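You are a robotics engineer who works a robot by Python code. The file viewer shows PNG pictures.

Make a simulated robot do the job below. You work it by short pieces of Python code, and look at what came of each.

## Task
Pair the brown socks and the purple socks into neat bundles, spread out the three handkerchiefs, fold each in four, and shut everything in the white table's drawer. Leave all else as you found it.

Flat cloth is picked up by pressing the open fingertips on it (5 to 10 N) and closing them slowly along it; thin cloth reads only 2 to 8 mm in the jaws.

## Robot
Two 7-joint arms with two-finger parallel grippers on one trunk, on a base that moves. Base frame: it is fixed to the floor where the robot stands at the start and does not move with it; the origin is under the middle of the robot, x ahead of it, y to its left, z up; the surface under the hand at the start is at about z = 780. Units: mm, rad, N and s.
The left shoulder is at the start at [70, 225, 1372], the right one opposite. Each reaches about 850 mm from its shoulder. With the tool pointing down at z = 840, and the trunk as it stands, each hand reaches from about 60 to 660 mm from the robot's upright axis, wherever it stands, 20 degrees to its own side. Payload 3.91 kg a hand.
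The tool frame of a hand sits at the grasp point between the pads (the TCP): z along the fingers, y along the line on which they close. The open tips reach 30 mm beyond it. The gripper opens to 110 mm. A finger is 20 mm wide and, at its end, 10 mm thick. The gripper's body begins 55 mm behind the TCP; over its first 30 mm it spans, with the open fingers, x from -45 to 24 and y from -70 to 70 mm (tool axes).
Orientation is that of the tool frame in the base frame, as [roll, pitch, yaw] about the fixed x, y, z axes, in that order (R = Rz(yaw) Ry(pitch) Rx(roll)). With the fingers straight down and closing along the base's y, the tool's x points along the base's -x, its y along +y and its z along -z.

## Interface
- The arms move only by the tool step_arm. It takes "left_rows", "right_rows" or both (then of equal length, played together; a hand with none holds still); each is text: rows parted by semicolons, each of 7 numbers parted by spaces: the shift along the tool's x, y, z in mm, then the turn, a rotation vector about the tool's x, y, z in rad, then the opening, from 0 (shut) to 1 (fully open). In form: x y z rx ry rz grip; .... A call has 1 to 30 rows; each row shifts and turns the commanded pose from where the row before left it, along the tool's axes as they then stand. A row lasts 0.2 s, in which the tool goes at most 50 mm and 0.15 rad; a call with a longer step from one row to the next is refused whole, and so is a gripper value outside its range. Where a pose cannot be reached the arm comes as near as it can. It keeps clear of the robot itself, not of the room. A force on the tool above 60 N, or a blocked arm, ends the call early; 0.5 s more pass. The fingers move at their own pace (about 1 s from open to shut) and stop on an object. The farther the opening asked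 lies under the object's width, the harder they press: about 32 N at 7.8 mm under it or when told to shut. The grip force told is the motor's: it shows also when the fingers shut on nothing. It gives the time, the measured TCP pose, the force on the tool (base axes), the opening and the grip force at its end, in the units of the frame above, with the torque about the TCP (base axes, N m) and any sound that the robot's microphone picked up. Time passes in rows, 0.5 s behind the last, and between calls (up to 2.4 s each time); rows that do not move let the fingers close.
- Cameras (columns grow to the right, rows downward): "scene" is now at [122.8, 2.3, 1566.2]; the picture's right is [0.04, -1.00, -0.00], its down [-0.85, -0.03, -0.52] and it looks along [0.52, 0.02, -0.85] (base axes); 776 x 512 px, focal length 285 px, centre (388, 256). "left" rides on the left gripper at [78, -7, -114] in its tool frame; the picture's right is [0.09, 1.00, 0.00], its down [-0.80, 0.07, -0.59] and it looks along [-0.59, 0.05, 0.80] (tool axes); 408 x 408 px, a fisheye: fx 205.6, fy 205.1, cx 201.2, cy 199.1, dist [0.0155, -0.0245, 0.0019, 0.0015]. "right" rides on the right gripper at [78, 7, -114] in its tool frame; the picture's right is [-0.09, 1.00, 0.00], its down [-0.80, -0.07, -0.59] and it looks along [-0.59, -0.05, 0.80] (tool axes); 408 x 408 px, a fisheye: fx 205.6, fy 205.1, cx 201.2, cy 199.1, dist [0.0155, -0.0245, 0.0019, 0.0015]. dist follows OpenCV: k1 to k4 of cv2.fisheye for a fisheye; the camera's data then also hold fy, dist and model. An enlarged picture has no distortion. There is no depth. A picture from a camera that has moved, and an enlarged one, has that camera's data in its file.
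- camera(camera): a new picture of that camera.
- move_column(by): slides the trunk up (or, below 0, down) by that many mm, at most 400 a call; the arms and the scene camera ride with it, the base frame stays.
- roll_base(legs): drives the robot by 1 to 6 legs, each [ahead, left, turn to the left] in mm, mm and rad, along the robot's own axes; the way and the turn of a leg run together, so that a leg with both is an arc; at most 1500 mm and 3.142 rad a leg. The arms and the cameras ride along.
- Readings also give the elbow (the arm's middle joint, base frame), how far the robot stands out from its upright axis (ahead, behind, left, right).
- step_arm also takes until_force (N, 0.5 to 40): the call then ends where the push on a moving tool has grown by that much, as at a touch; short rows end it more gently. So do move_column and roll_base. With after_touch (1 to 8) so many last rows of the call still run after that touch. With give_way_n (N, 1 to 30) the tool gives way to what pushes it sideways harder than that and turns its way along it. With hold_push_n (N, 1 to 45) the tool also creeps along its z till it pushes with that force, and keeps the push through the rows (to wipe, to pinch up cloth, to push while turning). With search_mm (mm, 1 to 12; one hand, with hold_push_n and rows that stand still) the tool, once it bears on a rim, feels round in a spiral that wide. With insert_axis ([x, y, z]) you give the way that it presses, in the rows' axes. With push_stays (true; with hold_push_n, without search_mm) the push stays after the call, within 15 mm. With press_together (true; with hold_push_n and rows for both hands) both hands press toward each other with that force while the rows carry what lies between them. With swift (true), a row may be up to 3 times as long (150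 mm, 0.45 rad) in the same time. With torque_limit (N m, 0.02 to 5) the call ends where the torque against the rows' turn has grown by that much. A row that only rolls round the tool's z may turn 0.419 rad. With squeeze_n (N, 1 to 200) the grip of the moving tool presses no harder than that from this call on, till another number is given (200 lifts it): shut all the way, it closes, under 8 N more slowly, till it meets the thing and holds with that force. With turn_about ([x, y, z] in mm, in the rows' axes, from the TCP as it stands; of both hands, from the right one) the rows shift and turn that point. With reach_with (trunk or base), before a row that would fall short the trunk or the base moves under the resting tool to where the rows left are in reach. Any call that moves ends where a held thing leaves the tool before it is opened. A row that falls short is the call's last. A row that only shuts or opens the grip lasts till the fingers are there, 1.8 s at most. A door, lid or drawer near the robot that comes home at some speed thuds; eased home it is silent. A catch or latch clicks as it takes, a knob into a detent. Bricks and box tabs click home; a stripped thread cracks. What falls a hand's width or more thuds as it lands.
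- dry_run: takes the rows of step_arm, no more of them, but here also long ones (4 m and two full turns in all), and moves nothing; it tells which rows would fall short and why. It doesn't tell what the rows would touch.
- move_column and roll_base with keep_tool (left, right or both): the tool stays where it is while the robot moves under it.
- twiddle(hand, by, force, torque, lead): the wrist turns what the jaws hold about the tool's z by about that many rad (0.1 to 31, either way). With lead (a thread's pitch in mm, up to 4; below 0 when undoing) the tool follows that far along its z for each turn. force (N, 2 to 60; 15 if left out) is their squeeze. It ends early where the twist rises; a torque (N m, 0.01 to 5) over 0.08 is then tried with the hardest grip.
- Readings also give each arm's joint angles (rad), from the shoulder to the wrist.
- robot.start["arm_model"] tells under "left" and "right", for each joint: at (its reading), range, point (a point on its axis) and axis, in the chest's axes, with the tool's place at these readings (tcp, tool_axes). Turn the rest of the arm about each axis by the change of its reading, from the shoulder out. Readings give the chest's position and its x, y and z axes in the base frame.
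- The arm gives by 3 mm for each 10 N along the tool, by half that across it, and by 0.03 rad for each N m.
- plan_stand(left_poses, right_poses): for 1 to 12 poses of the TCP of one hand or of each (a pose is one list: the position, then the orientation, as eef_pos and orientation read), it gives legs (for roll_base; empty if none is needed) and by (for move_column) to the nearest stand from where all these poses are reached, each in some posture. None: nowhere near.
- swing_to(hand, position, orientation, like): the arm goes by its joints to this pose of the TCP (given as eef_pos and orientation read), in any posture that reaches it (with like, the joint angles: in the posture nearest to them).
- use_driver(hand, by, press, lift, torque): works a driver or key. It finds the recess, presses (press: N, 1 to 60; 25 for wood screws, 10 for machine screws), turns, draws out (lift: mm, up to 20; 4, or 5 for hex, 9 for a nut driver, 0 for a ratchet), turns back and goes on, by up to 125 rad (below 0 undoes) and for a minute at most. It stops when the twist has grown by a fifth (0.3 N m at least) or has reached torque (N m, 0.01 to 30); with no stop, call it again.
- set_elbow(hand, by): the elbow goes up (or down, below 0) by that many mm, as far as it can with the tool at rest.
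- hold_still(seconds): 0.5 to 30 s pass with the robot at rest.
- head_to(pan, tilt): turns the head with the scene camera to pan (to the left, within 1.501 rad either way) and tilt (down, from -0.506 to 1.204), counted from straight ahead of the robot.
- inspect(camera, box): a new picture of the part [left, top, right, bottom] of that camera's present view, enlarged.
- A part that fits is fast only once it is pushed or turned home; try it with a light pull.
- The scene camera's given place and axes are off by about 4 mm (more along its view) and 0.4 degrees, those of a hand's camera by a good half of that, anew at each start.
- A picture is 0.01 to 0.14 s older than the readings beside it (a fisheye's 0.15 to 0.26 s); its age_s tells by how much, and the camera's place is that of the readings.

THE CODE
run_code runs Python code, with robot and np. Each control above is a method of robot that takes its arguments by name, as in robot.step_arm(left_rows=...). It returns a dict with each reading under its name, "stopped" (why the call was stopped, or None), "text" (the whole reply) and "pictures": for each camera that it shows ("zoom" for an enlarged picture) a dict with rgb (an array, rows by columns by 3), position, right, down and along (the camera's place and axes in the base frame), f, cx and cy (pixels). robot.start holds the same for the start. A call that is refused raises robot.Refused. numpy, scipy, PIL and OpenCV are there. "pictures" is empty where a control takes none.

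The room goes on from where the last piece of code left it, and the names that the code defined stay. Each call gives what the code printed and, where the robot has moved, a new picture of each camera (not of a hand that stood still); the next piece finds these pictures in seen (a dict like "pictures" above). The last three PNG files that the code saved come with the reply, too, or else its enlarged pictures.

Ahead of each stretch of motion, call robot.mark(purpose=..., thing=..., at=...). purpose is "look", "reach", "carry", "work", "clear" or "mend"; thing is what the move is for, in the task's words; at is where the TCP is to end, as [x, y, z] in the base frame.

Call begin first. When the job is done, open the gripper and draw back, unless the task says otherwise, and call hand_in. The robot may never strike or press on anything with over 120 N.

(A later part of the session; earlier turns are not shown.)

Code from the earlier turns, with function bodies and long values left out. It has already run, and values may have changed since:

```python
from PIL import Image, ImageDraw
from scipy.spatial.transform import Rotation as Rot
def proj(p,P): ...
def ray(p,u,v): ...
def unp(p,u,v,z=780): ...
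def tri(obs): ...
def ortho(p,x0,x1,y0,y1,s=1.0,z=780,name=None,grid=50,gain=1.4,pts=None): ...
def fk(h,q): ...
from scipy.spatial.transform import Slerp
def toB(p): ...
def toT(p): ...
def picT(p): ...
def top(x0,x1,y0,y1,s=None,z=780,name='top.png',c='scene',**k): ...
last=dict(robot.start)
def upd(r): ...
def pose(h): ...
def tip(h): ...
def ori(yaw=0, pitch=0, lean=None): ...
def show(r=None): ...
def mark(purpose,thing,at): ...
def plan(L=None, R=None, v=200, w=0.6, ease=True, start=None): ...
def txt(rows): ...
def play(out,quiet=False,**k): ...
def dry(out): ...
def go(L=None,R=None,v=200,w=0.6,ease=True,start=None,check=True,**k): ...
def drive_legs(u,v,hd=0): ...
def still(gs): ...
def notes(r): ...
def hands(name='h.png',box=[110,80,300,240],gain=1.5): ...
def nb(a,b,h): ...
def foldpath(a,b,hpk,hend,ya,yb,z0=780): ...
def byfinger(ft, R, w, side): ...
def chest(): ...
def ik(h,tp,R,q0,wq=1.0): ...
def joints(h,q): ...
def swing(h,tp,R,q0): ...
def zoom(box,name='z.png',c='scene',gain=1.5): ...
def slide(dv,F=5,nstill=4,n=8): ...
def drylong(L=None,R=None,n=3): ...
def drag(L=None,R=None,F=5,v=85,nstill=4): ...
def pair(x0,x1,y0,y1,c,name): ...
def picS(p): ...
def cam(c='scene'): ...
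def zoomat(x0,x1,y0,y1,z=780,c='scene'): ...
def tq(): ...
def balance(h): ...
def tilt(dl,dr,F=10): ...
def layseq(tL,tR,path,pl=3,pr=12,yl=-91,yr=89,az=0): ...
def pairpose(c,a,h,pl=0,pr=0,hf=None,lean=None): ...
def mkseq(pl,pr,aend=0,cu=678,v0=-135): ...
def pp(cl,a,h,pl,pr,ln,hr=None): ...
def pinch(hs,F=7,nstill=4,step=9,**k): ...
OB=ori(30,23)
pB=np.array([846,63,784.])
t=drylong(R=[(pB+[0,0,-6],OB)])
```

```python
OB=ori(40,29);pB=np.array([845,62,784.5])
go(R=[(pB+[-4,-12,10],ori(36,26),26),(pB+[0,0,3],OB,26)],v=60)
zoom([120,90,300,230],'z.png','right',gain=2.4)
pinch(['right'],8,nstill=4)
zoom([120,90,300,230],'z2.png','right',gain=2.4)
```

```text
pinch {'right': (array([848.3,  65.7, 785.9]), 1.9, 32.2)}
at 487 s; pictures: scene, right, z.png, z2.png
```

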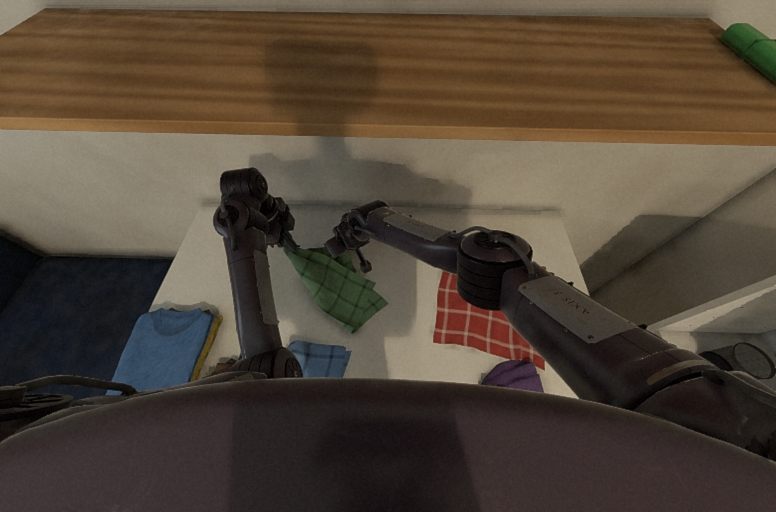

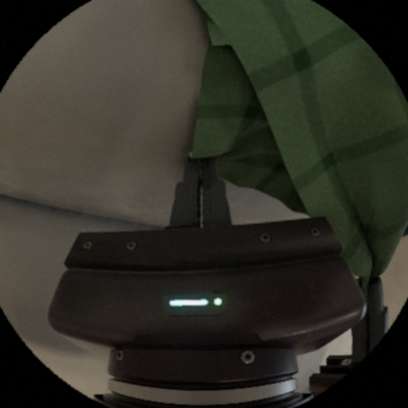

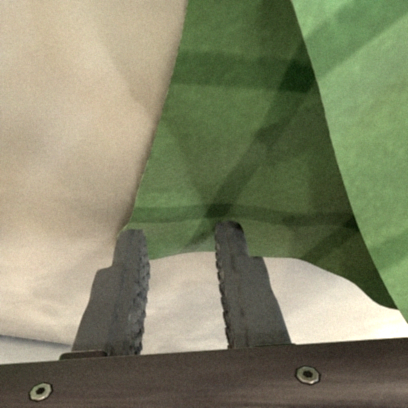

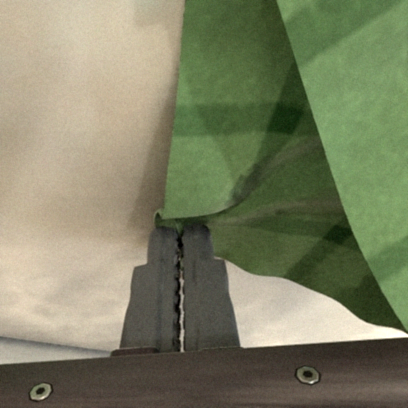

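```python
Ls=[((765,160,900),ori(-88,6,lean=(8,0))),((715,125,970),ori(-90,0,lean=(20,0))),((665,105,1050),ori(-90,0,lean=(26,0))),((655,105,1068),ori(-90,0,lean=(26,0)))]
Rs=[((800,-10,860),ori(40,22)),((725,-105,965),ori(50,0,lean=(20,15))),((665,-138,1050),ori(60,0,lean=(26,10))),((655,-140,1068),ori(60,0,lean=(26,10)))]
t=dry(plan(Ls,Rs,v=170))
if 'every row' in t:
    mark('mend','green handkerchief',Ls[-1][0])
    go(Ls,Rs,v=170)
    print(tip('left'),tip('right'),last['left_grip_width'],last['right_grip_width'],toT(last['right_elbow']),toT(last['left_elbow']))
    hands(box=[20,20,388,388])
```

```text
dry(13): left hand would fall short: row 13 (row 13: joint 4, 6 at its end (1 is at the shoulder); short by 7.0 mm and 0.0 rad; another posture of the arm reaches the last pose; with reach_with the robot looks for a place from which the rows are in reach)
at 487 s; pictures: scene
```

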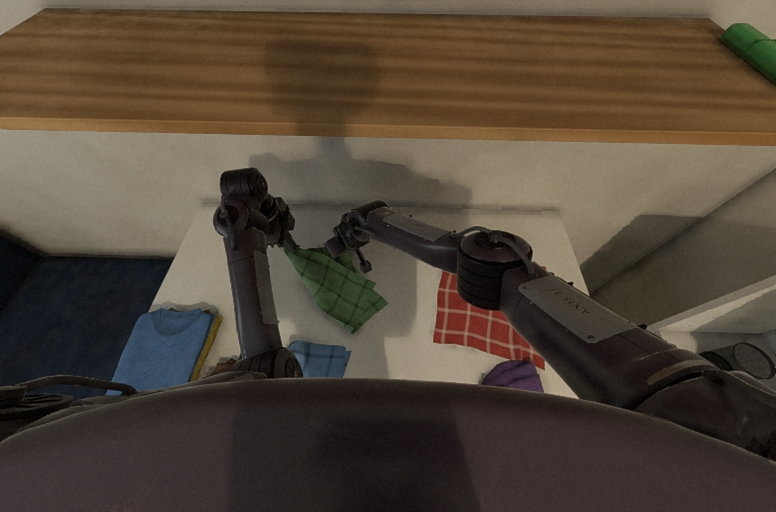

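```python
Ls=[((765,160,900),ori(-88,6,lean=(10,0))),((725,125,970),ori(-90,0,lean=(24,0))),((692,105,1062),ori(-90,0,lean=(36,0)))]
Rs=[((800,-10,860),ori(40,22)),((730,-105,965),ori(50,0,lean=(24,15))),((692,-140,1062),ori(60,0,lean=(34,10)))]
t=dry(plan(Ls,Rs,v=170))
if 'every row' in t:
    mark('mend','green handkerchief',Ls[-1][0])
    go(Ls,Rs,v=170)
    print(tip('left'),tip('right'),last['left_grip_width'],last['right_grip_width'],toT(last['right_elbow']),toT(last['left_elbow']))
    hands(box=[20,20,388,388])
```

```text
dry(13): every row is in reach
[ 691.6  102.6 1061.6] [ 691.3 -138.8 1061.2] 2.2 1.9 [ 588.4 -431.1 1405. ] [ 310.4  240.3 1033. ]
at 492 s; pictures: scene, right, left, h.png
```

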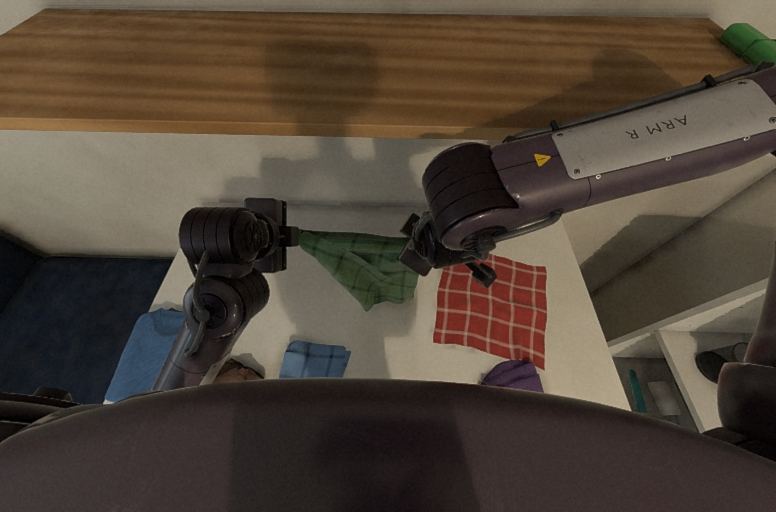

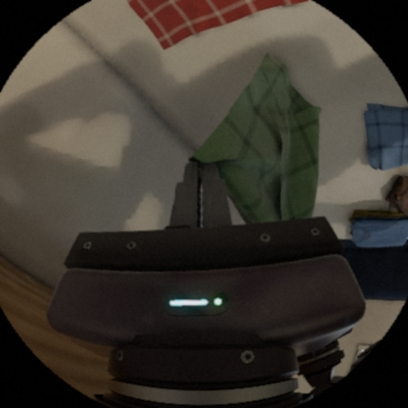

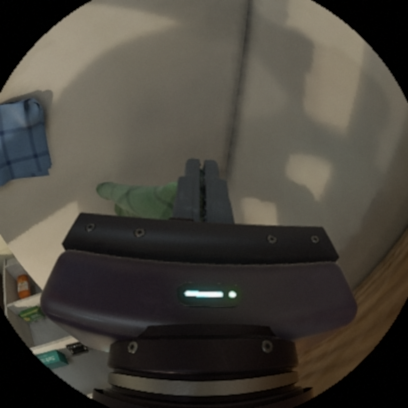

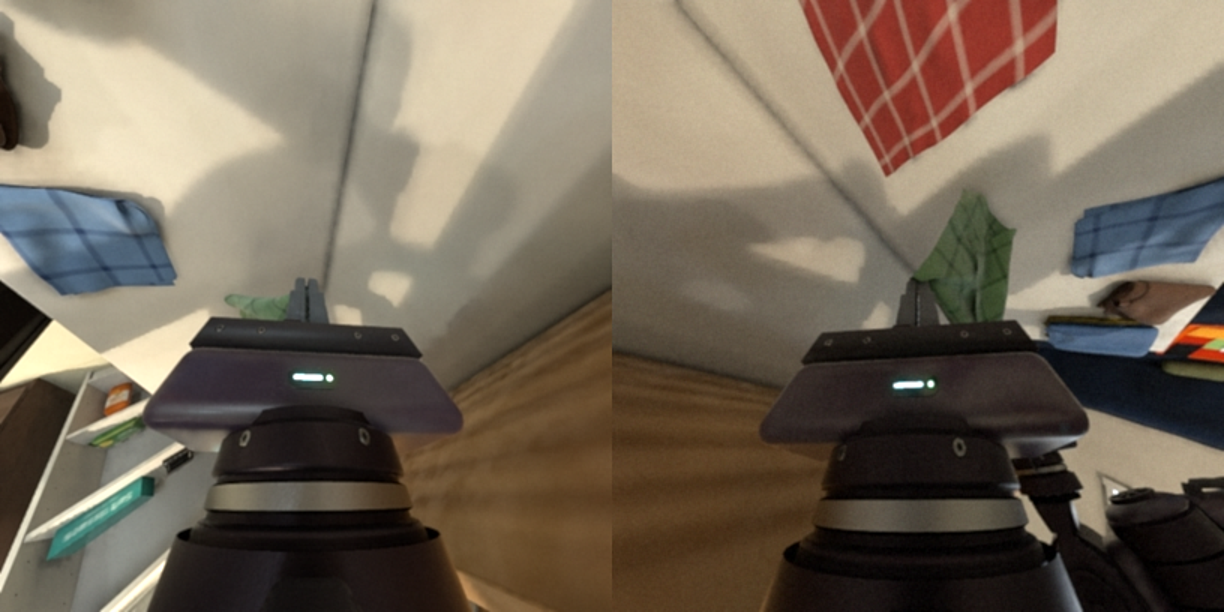

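```python
print(last['left_contact_force'],last['right_contact_force'])
zoom([285,215,435,320],'z.png',gain=2.2)
im=Image.open('z.png');im.resize((im.width*3//2,im.height*3//2),Image.LANCZOS).save('z.png')
zoom([190,40,340,190],'z2.png','right',gain=2.6)
Image.open('z2.png').resize((900,900),Image.LANCZOS).save('z2.png')
```

```text
[0.4, -4.6, -2.5] [-1.1, 4.6, 0.7]
at 493 s; pictures: z.png, z2.png
```

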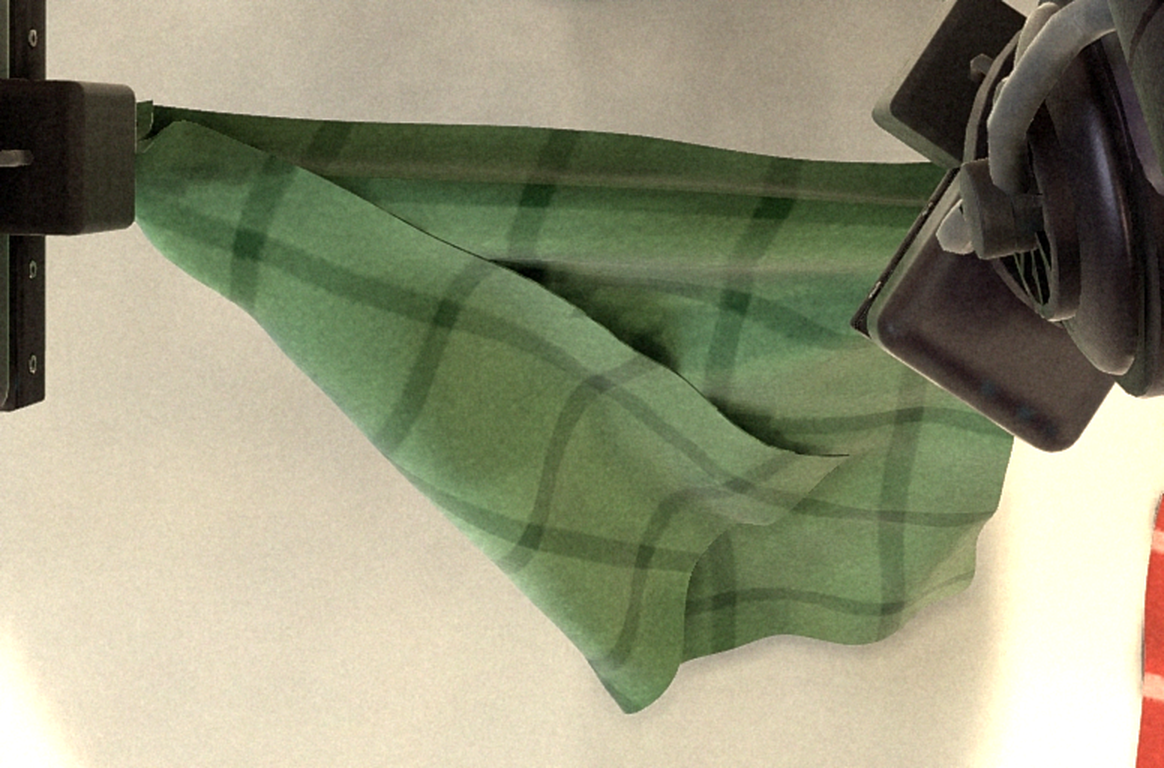

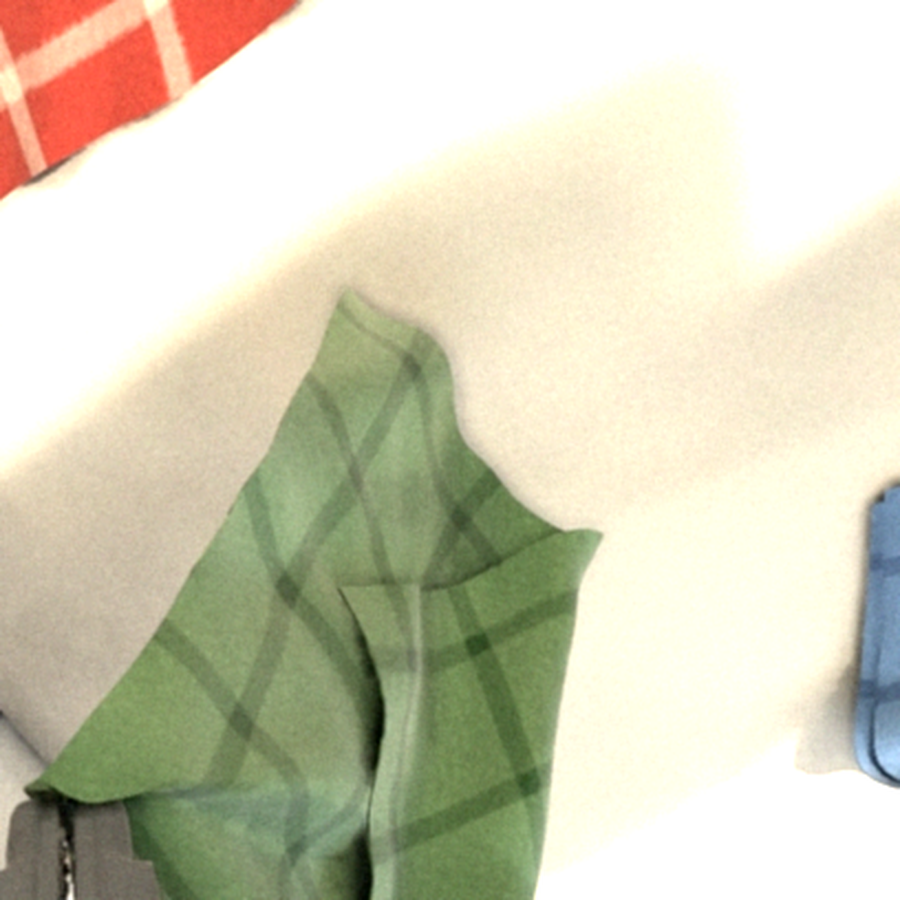

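```python
zoom([335,235,385,280],'z.png',gain=2.4)
im=Image.open('z.png');im.resize((im.width*3//2,im.height*3//2),Image.LANCZOS).save('z.png')
zoom([215,150,325,250],'z2.png','right',gain=2.6)
Image.open('z2.png').resize((900,900),Image.LANCZOS).save('z2.png')
```

```text
at 493 s; pictures: z.png, z2.png
```

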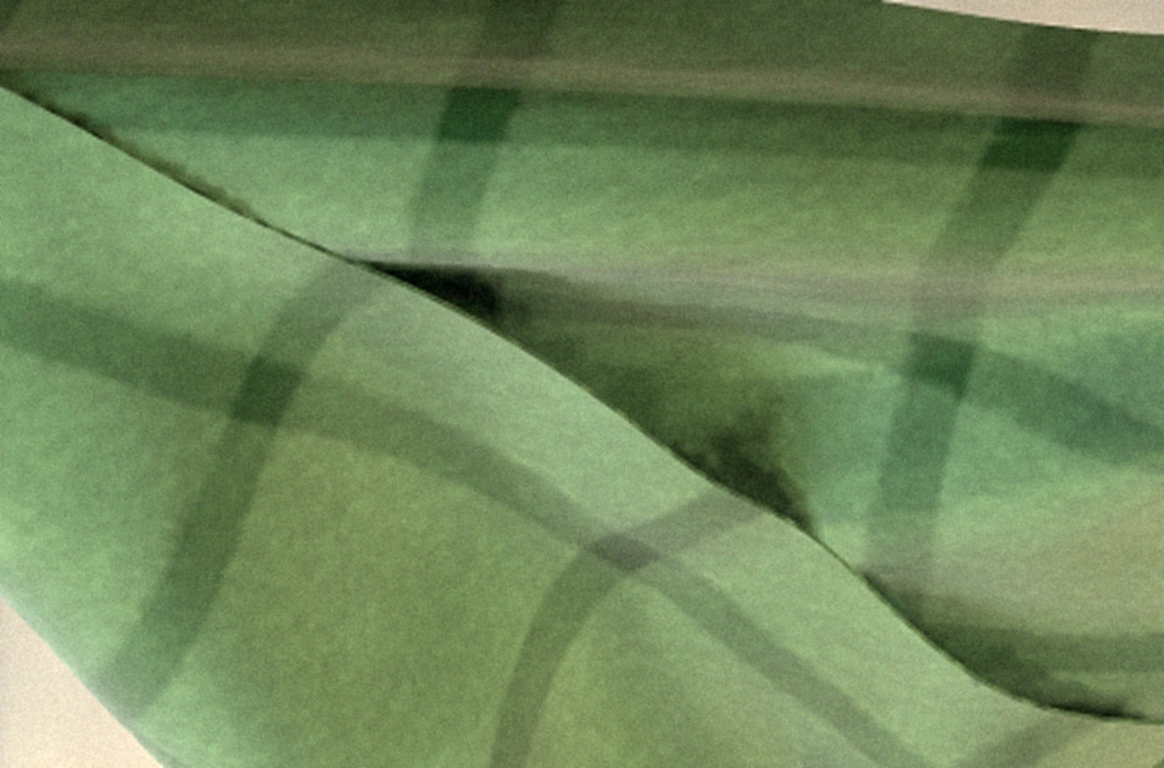

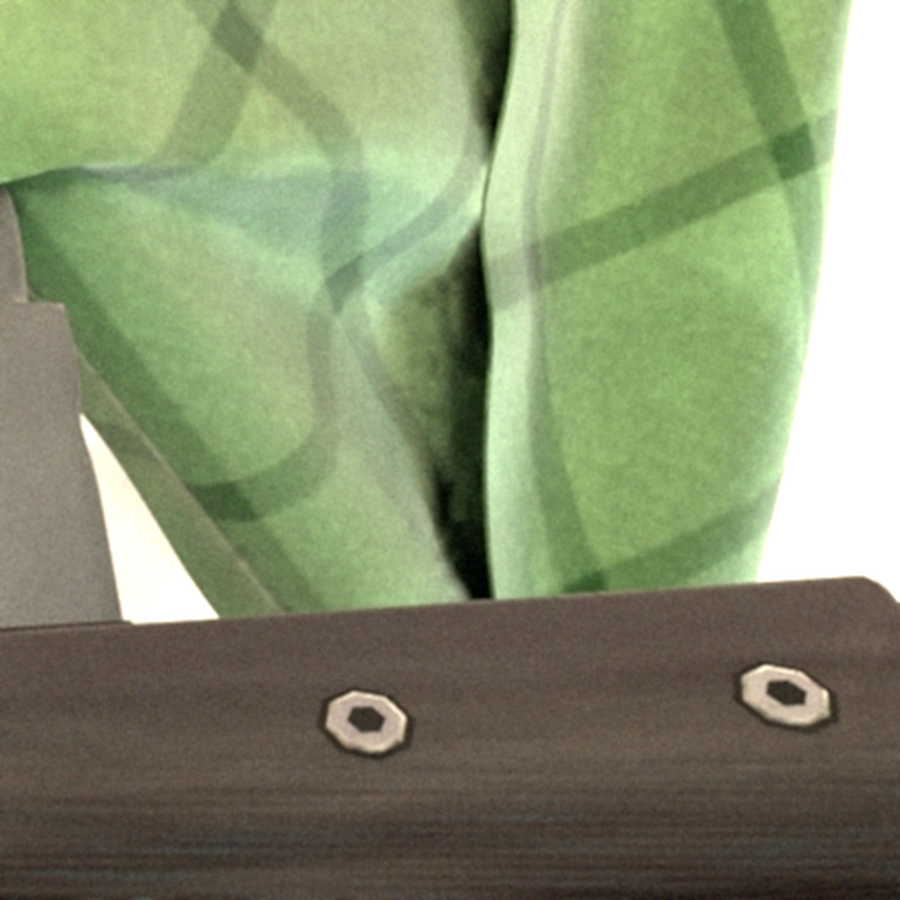

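```python
for y,p_ in [(-170,(700,103,1060)),(-200,(700,103,1060)),(-230,(700,103,1055))]:
    Ls=[((695,103,1061),ori((-90+y)/2,0,lean=(34,0))),(p_,ori(y,0,lean=(32,0)))]
    Ls2=Ls+[((735,103,990),ori(y,0,lean=(26,0))),((800,103,890),ori(y,0,lean=(18,0))),((885,103,792),ori(y,0,lean=(14,0)))]
    print(y,end=' ');drylong(L=Ls2)
```

```text
-170 drylong: every row is in reach
-200 drylong: left hand would fall short: row 2, 3, 4 (row 2: the arm would meet the robot's body; short by 1.0 mm and 0.192 rad; another posture of the arm reaches the last pose; with reach_with the robot looks for a place from which the rows are in reach)
-230 drylong: left hand would fall short: row 2, 3, 4, 5 (row 2: the arm would meet the robot's body; short by 5.0 mm and 0.698 rad; another posture of the arm reaches the last pose; with reach_with the robot looks for a place from which the rows are in reach)
at 493 s; pictures: scene
```

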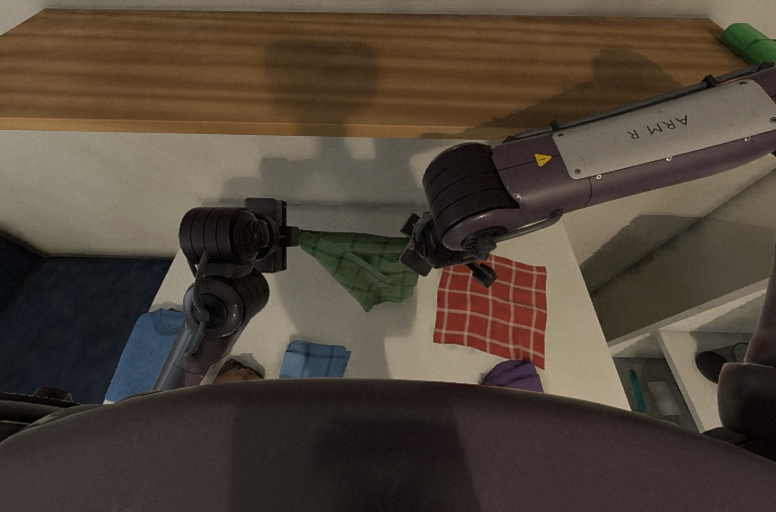

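```python
go(L=[((690,98,1056),ori(-130,0,lean=(35,0))),((690,96,1054),ori(-172,0,lean=(34,0)))],v=100,w=0.73)
print(last['left_contact_force'],last['right_contact_force'],last['left_grip_width'])
zoom([275,205,445,325],'z.png',gain=2.2)
```

```text
[1.2, -3.5, -0.5] [-1.0, 4.3, 0.4] 2.2
at 496 s; pictures: scene, left, z.png
```

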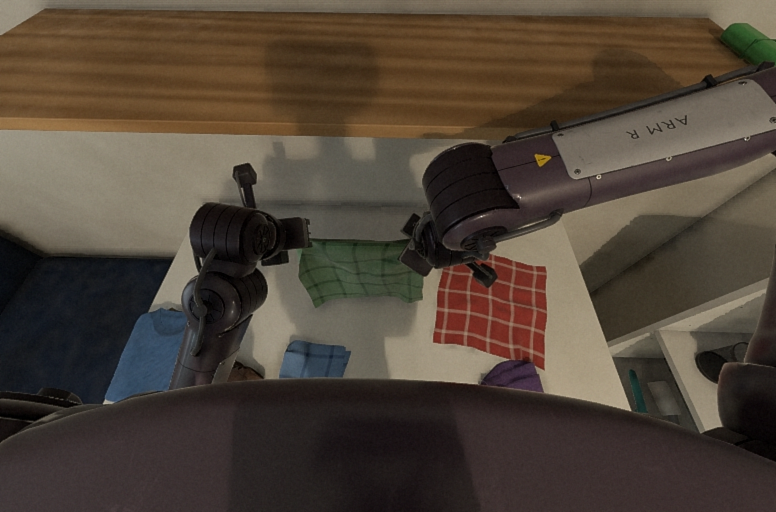

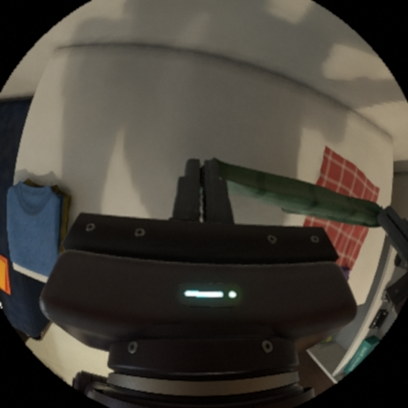

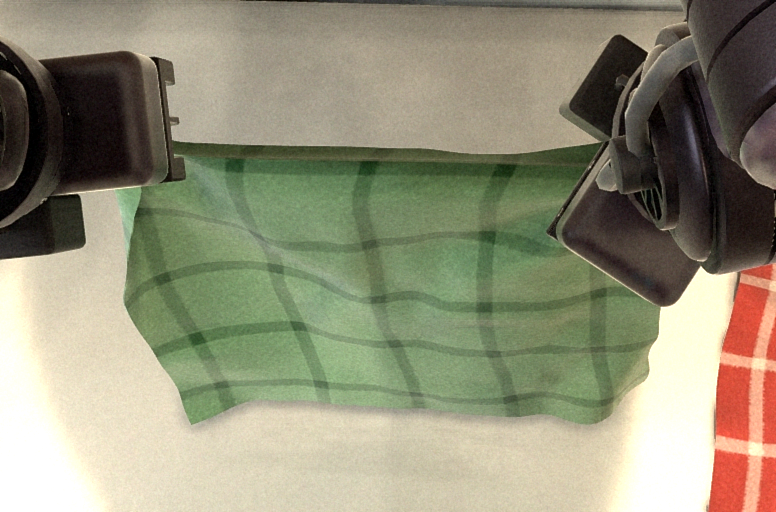

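```python
def shelfclear(h,W,n=4):
    q=np.array(last[h+'_joint angles']);p0=tip(h);R0_=pose(h)[1];res=[]
    for wp in W:
        p1=np.array(wp[0],float);R1=wp[1] if len(wp)>1 and wp[1] is not None else R0_
        sl=Slerp([0,1],Rot.from_matrix([R0_,R1]));m=(1e9,1e9)
        for t in np.linspace(0,1,n+1)[1:]:
            q,e=ik(h,p0+(p1-p0)*t,sl(t).as_matrix(),q);J=joints(h,q)
            dist=lambda P:np.hypot(max(700-P[0],0),max(1262-P[2],P[2]-1298,0))
            de=dist(J[3]);df=min(dist(J[3]+(J[4]-J[3])*s) for s in np.linspace(0,1,12));dw=dist(J[5])
            m=(min(m[0],de),min(m[1],df,dw))
        res.append((J[3].round(),round(m[0]),round(m[1]),round(e,1)));p0,R0_=p1,R1
    for r in res: print('  ',h,'elbow',r[0],'elbow-shelf',r[1],'forearm-shelf',r[2],'err',r[3])
prof=[(700,245,33),(745,185,31),(810,115,29),(880,50,28),(932,10,28)]
Ls=[((u,97,780+h),ori(-172,0,lean=(ln,0))) for u,h,ln in prof]
Rs=[((u,-139,780+h),ori(y,0,lean=(ln,12))) for (u,h,ln),y in zip(prof,[58,50,42,35,30])]
dry(plan(Ls,Rs,v=160));shelfclear('right',Rs);shelfclear('left',Ls)
```

```text
dry(13): every row is in reach
   right elbow [ 594. -436. 1379.] elbow-shelf 133 forearm-shelf 117 err 0.0
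   right elbow [ 602. -436. 1340.] elbow-shelf 107 forearm-shelf 71 err 0.0
   right elbow [ 610. -415. 1296.] elbow-shelf 90 forearm-shelf 55 err 0.0
   right elbow [ 615. -371. 1248.] elbow-shelf 85 forearm-shelf 57 err 0.0
   right elbow [ 606. -314. 1205.] elbow-shelf 89 forearm-shelf 77 err 0.0
   left elbow [ 291.  192. 1020.] elbow-shelf 469 forearm-shelf 131 err 0.0
   left elbow [ 308.  163. 1013.] elbow-shelf 465 forearm-shelf 124 err 0.0
   left elbow [ 354.  135. 1012.] elbow-shelf 427 forearm-shelf 135 err 0.0
   left elbow [ 417.  122. 1024.] elbow-shelf 369 forearm-shelf 190 err 0.0
   left elbow [ 475.  117. 1050.] elbow-shelf 310 forearm-shelf 248 err 0.0
at 497 s; pictures: scene
```

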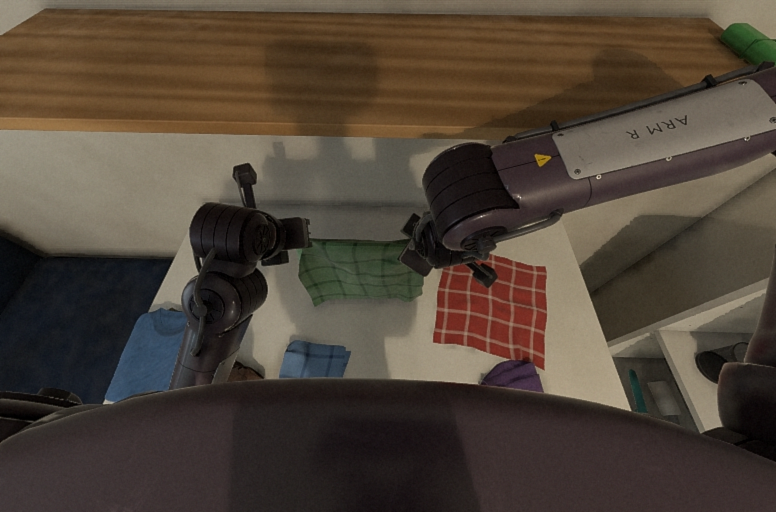

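```python
r=upd(robot.set_elbow(hand='right',by=-200));notes(r)
print(toT(last['right_elbow']),last['right_joint angles'],tip('right'))
dry(plan(Ls,Rs,v=160));shelfclear('right',Rs)
```

```text
> right hand out of reach, approached as far as the arm can: row 1
[ 596.3 -442.  1359. ] [1.751, 0.468, -1.71, 2.262, -1.454, -0.508, 2.314] [ 691.3 -141.3 1061.2]
dry(13): every row is in reach
   right elbow [ 596. -450. 1334.] elbow-shelf 110 forearm-shelf 109 err 0.0
   right elbow [ 596. -452. 1299.] elbow-shelf 104 forearm-shelf 68 err 0.0
   right elbow [ 601. -431. 1263.] elbow-shelf 99 forearm-shelf 65 err 0.0
   right elbow [ 606. -383. 1225.] elbow-shelf 97 forearm-shelf 73 err 0.0
   right elbow [ 601. -320. 1193.] elbow-shelf 104 forearm-shelf 93 err 0.0
at 498 s; pictures: scene
```

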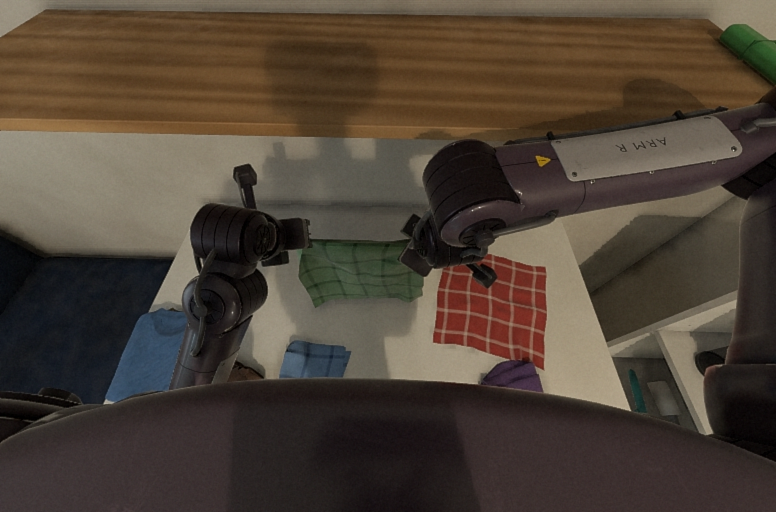

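```python
prof=[(696,240,37),(728,180,40),(790,110,40),(865,50,36),(932,12,30)]
Ls=[((u,97,780+h),ori(-172,0,lean=(min(ln,32),0))) for u,h,ln in prof]
Rs=[((u,-139,780+h),ori(y,0,lean=(ln,14))) for (u,h,ln),y in zip(prof,[58,50,42,35,30])]
dry(plan(Ls,Rs,v=160));shelfclear('right',Rs)
```

```text
dry(13): every row is in reach
   right elbow [ 594. -457. 1327.] elbow-shelf 110 forearm-shelf 110 err 0.0
   right elbow [ 588. -467. 1292.] elbow-shelf 109 forearm-shelf 105 err 0.0
   right elbow [ 592. -452. 1265.] elbow-shelf 108 forearm-shelf 97 err 0.0
   right elbow [ 601. -408. 1230.] elbow-shelf 103 forearm-shelf 94 err 0.0
   right elbow [ 603. -332. 1198.] elbow-shelf 105 forearm-shelf 98 err 0.0
at 498 s; pictures: scene
```

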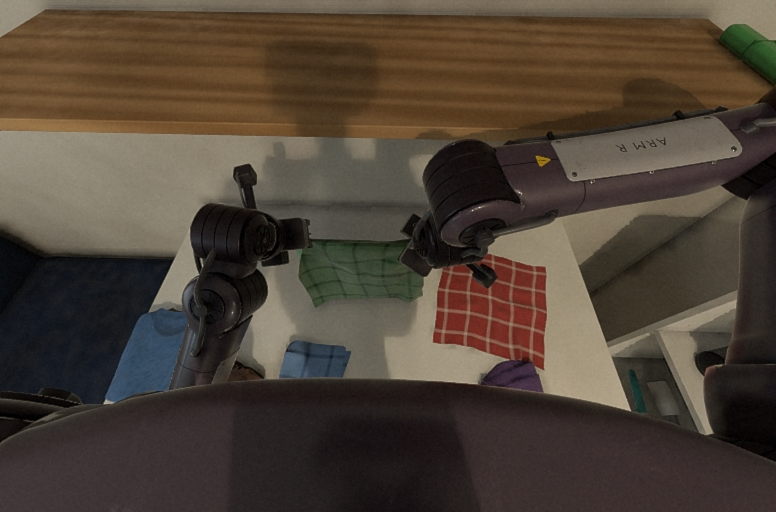

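```python
mark('mend','green handkerchief',Ls[-1][0])
go(Ls,Rs,v=150)
print(tip('left'),tip('right'),last['left_grip_width'],last['right_grip_width'],toT(last['right_elbow']))
top(560,1010,-300,250,name='top.png',grid=50)
```

```text
[930.9 100.8 791.8] [ 931.7 -138.8  790.9] 2.2 1.9 [ 602.3 -339.1 1198. ]
at 501 s; pictures: scene, right, left, top.png
```

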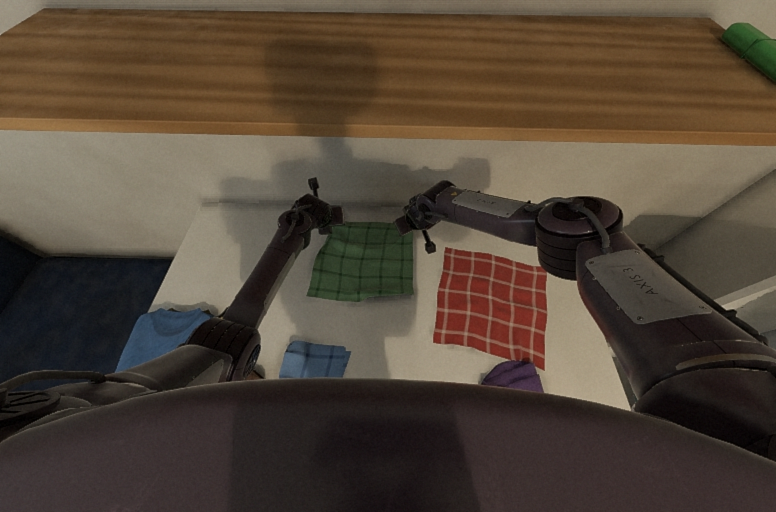

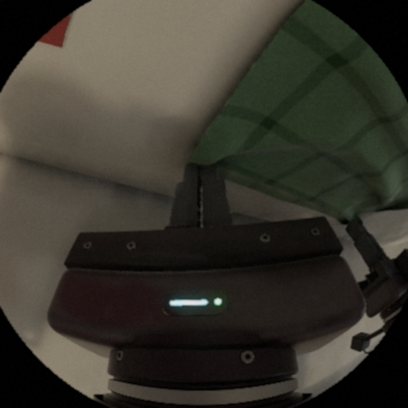

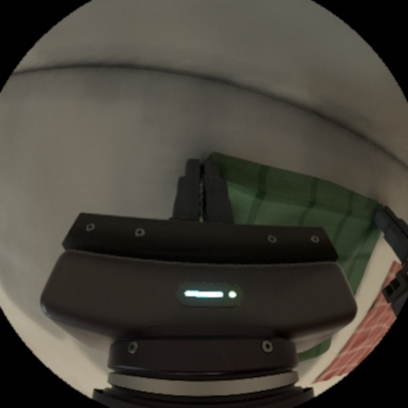

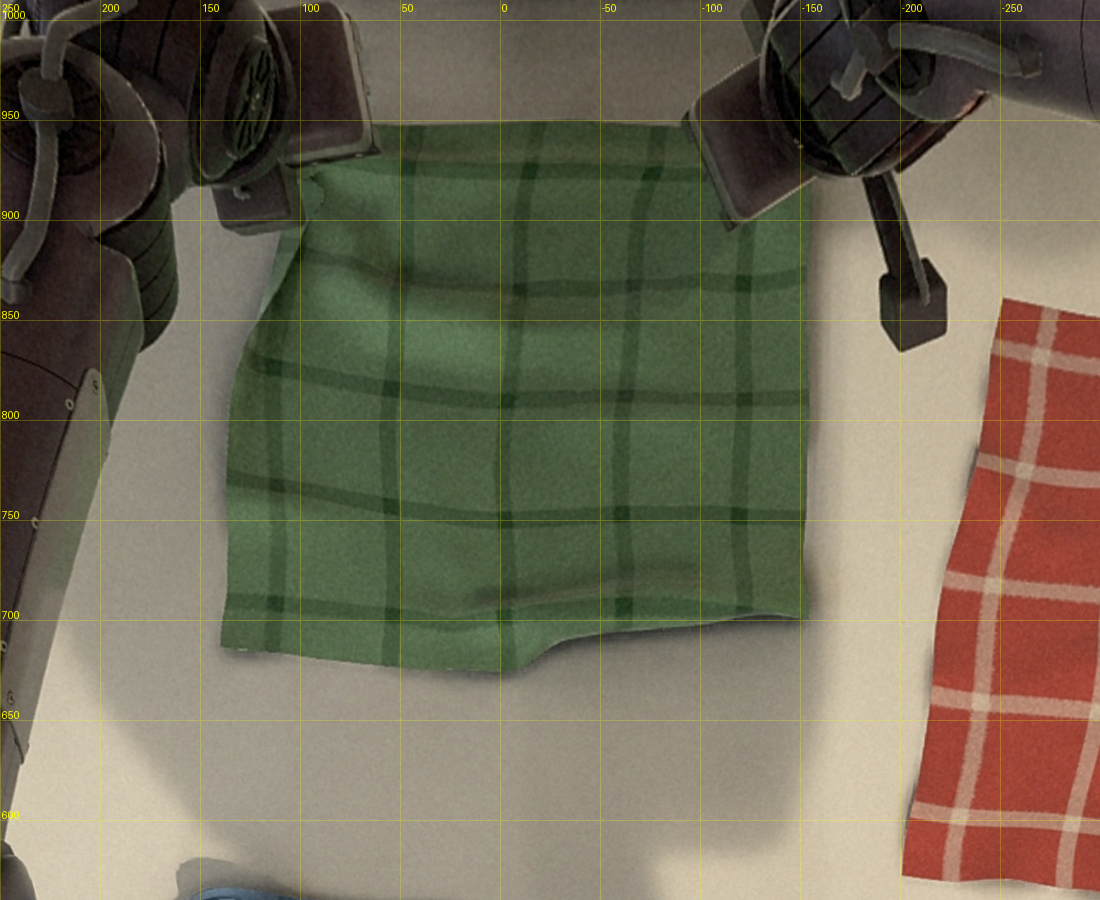

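```python
RL=pose('left')[1];RR=pose('right')[1];tL=tip('left');tR=tip('right')
Lw=[(tL+[4,8,0],RL,24),(tL+[8,30,6],RL,28),(tL+[-5,45,45],ori(-160,0,lean=(24,0)),34),((880,150,845),ori(-122,0,lean=(10,0)),34),((838,140,825),ori(-92,0),34)]
Rw=[(tR+[4,-8,0],RR,24),(tR+[6,-20,8],RR,28),(tR+[-10,-25,45],ori(38,0,lean=(24,12)),34),((865,-170,845),ori(65,3,lean=(10,12)),34),((815,-160,825),ori(90,4),34)]
vv=[25,90,150,170,170]
t=dry(plan(Lw,Rw,v=vv,w=0.7));shelfclear('right',Rw[2:])
if 'every row' in t:
    mark('clear','green handkerchief',Lw[2][0])
    go(Lw[:3],Rw[:3],v=vv[:3],w=0.7)
    mark('reach','green handkerchief',(835,112,782))
    go(Lw[3:],Rw[3:],v=vv[3:],w=0.7)
    top(620,1010,-260,220,name='top.png',grid=50)
    p=cam('left');ortho(p,740,960,20,200,4,781,'l.png',grid=20)
    p=cam('right');ortho(p,700,920,-220,-60,4,781,'r.png',grid=20)
```

```text
dry(15): every row is in reach
   right elbow [ 615. -358. 1237.] elbow-shelf 89 forearm-shelf 68 err 0.0
   right elbow [ 621. -363. 1268.] elbow-shelf 79 forearm-shelf 42 err 0.0
   right elbow [ 623. -337. 1270.] elbow-shelf 77 forearm-shelf 42 err 0.0
at 506 s; pictures: scene, right, left, top.png, l.png, r.png
```

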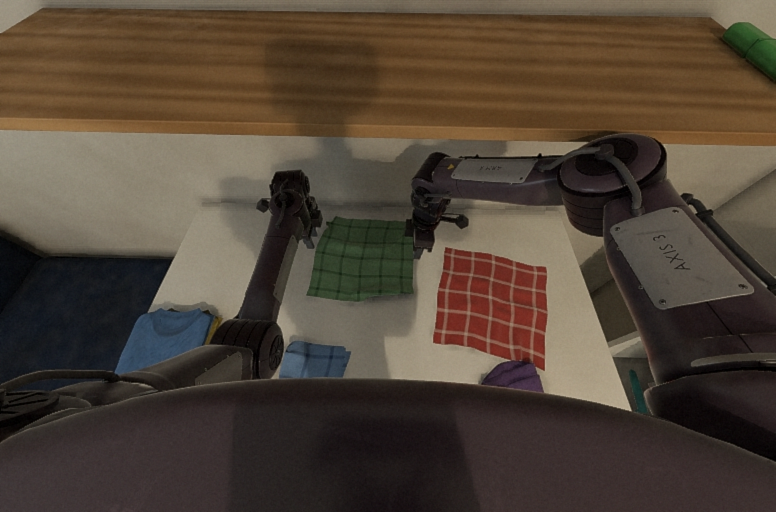

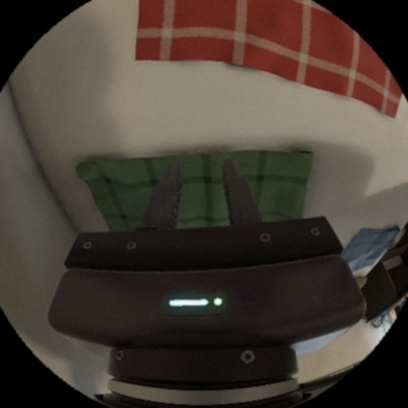

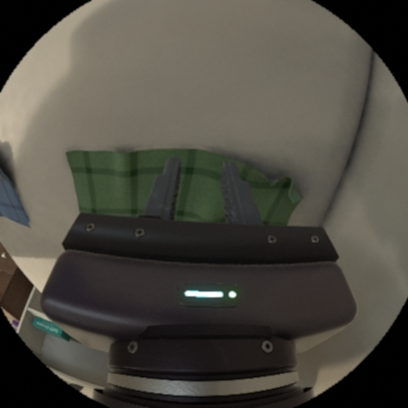

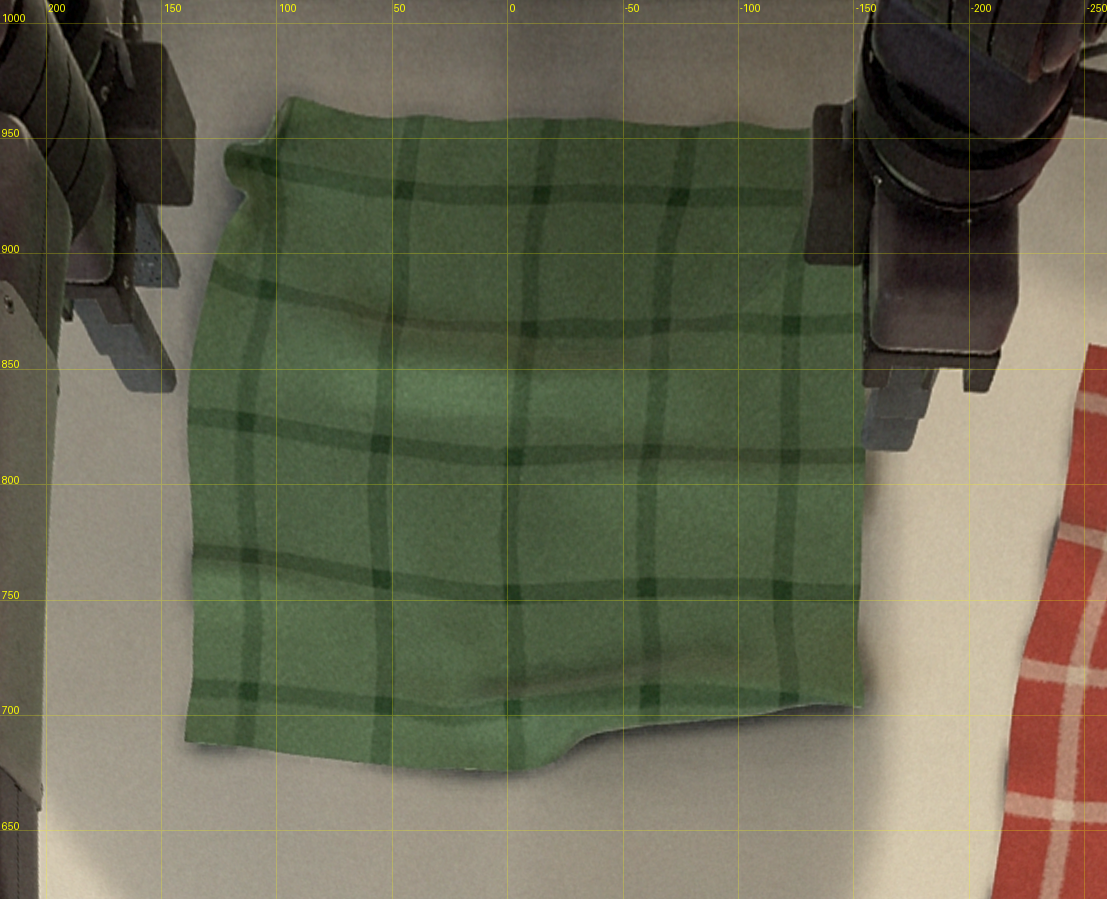

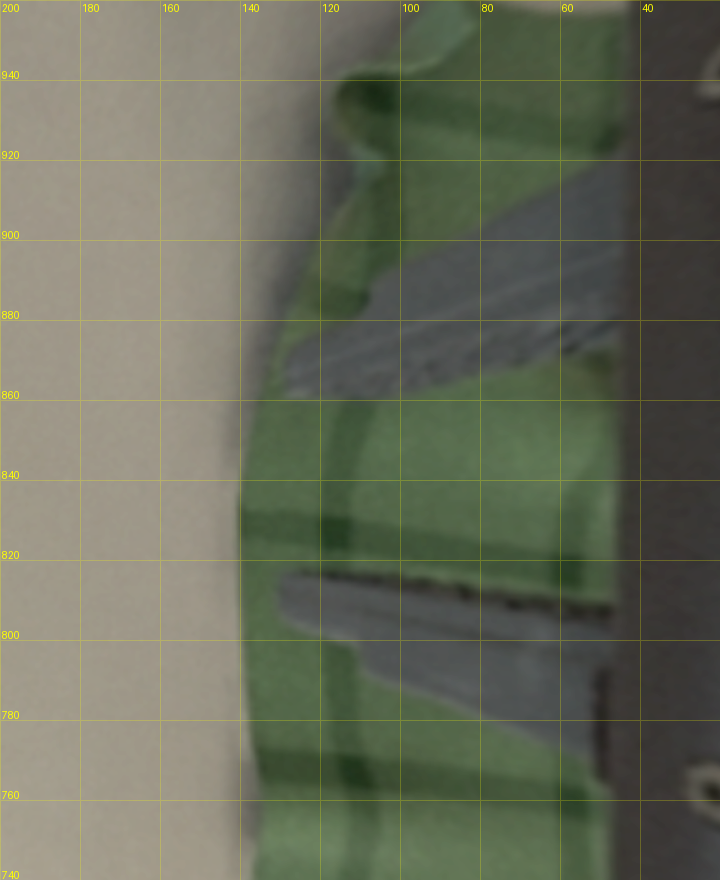

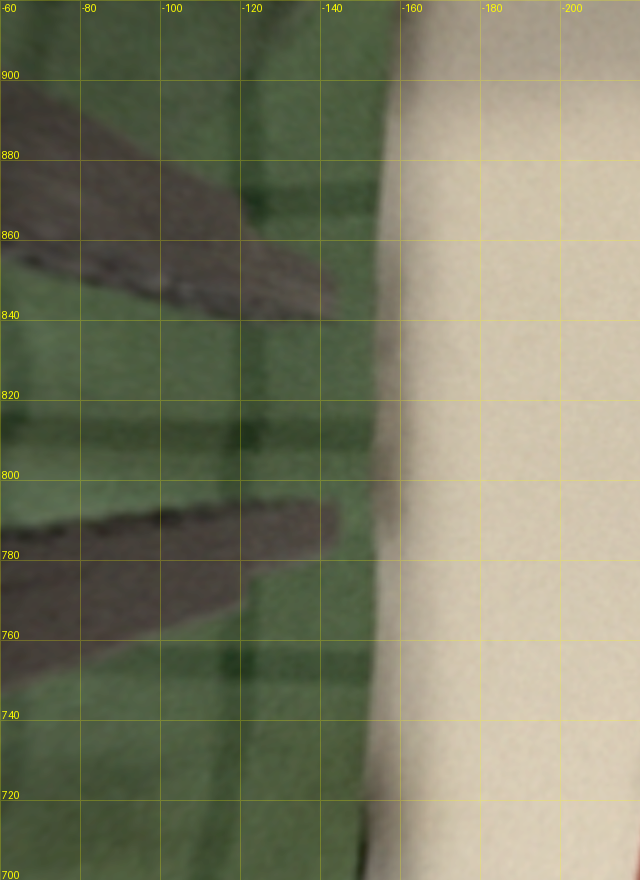

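```python
print(toT(last['right_elbow']),last['right_joint angles'],last['right_contact_force'],tip('right'))
print(joints('right',np.array(last['right_joint angles'])).round())
r=upd(robot.set_elbow(hand='right',by=-130));notes(r)
print(toT(last['right_elbow']),last['right_joint angles'],last['right_contact_force'],tip('right'))
```

```text
[ 621.2 -341.1 1272. ] [1.48, 0.112, -2.192, 1.033, -0.908, 0.257, 1.028] [-0.1, 2.8, 0.1] [ 814.8 -160.1  824.4]
[[ 327. -252. 1311.]
 [ 327. -322. 1311.]
 [ 416. -333. 1302.]
 [ 624. -341. 1271.]
 [ 795. -170. 1118.]
 [ 812. -175. 1045.]
 [ 812. -172.  990.]]
[ 572.2 -347.9 1143. ] [0.935, 0.133, -0.923, 0.799, -1.379, -0.737, 0.354] [0.6, -0.4, -0.3] [ 814.4 -160.4  823.9]
at 508 s; pictures: scene
```

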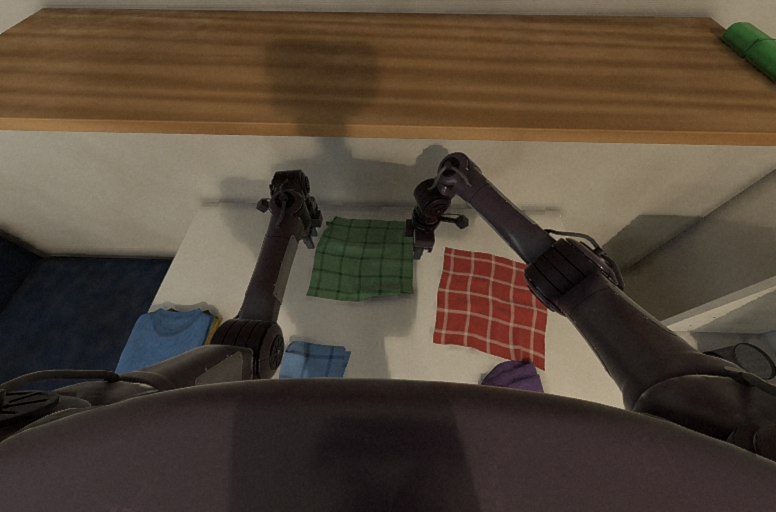

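```python
gL=np.array([833,124,780.]);gR=np.array([817,-138,780.])
d=gL-gR;half=np.linalg.norm(d)/2;c0=(gL+gR)/2;a0=np.degrees(np.arctan2(d[1],d[0]));print(half,c0,a0)
def mkseq2(pl,pr,aend,cu,v0):
    ea=np.array([-np.sin(np.radians(aend)),np.cos(np.radians(aend))]);c=np.array([cu,v0])
    return [pairpose(c0,a0,6,0,4),pairpose(c0+[-25,0,0],a0,80,0,4,lean=(6,0)),pairpose((745,-30),a0-12,165,pl*.2,pr*.6,lean=(10,0)),pairpose((705,-90),42+aend/2,172,pl*.6,pr*.8,lean=(4,0))]+[pairpose(c+ea*s,aend,h,pl,pr) for s,h in [(0,165),(12,132),(58,92),(108,48),(154,12),(172,8)]]
for args in [(-14,8,12,685,-170),(-14,10,16,685,-165),(-14,20,16,685,-165),(-12,4,22,690,-160)]:
    seq=mkseq2(*args);print(args)
    t=dry(plan([s[0] for s in seq],[s[1] for s in seq],v=190,w=0.6))
shelfclear('right',[s[1] for s in seq]);shelfclear('left',[s[0] for s in seq])
```

```text
131.24404748406687 [825.  -7. 780.] 86.50536107274667
(-14, 8, 12, 685, -170)
dry(23): every row is in reach
(-14, 10, 16, 685, -165)
dry(23): every row is in reach
(-14, 20, 16, 685, -165)
dry(23): every row is in reach
(-12, 4, 22, 690, -160)
dry(22): every row is in reach
   right elbow [ 575. -315. 1142.] elbow-shelf 172 forearm-shelf 143 err 0.0
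   right elbow [ 560. -367. 1126.] elbow-shelf 183 forearm-shelf 134 err 0.0
   right elbow [ 591. -447. 1241.] elbow-shelf 111 forearm-shelf 32 err 0.0
   right elbow [ 570. -492. 1261.] elbow-shelf 113 forearm-shelf 41 err 0.0
   right elbow [ 564. -501. 1263.] elbow-shelf 131 forearm-shelf 95 err 0.0
   right elbow [ 568. -489. 1244.] elbow-shelf 133 forearm-shelf 131 err 0.0
   right elbow [ 585. -441. 1213.] elbow-shelf 125 forearm-shelf 125 err 0.0
   right elbow [ 589. -389. 1179.] elbow-shelf 127 forearm-shelf 127 err 0.0
   right elbow [ 582. -343. 1154.] elbow-shelf 143 forearm-shelf 143 err 0.0
   right elbow [ 579. -325. 1148.] elbow-shelf 162 forearm-shelf 162 err 0.0
   left elbow [ 476.  121. 1048.] elbow-shelf 308 forearm-shelf 224 err 0.0
   left elbow [ 429.  129. 1027.] elbow-shelf 325 forearm-shelf 183 err 0.0
   left elbow [ 413.  146. 1022.] elbow-shelf 365 forearm-shelf 101 err 0.0
   left elbow [ 447.  129. 1034.] elbow-shelf 341 forearm-shelf 93 err 0.0
   left elbow [ 487.   72. 1061.] elbow-shelf 293 forearm-shelf 96 err 0.0
   left elbow [ 476.   84. 1052.] elbow-shelf 297 forearm-shelf 110 err 0.0
   left elbow [ 445.  112. 1034.] elbow-shelf 317 forearm-shelf 145 err 0.0
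   left elbow [ 412.  140. 1022.] elbow-shelf 351 forearm-shelf 186 err 0.0
   left elbow [ 383.  161. 1017.] elbow-shelf 382 forearm-shelf 228 err 0.0
   left elbow [ 372.  166. 1016.] elbow-shelf 403 forearm-shelf 256 err 0.0
at 508 s; pictures: scene
```

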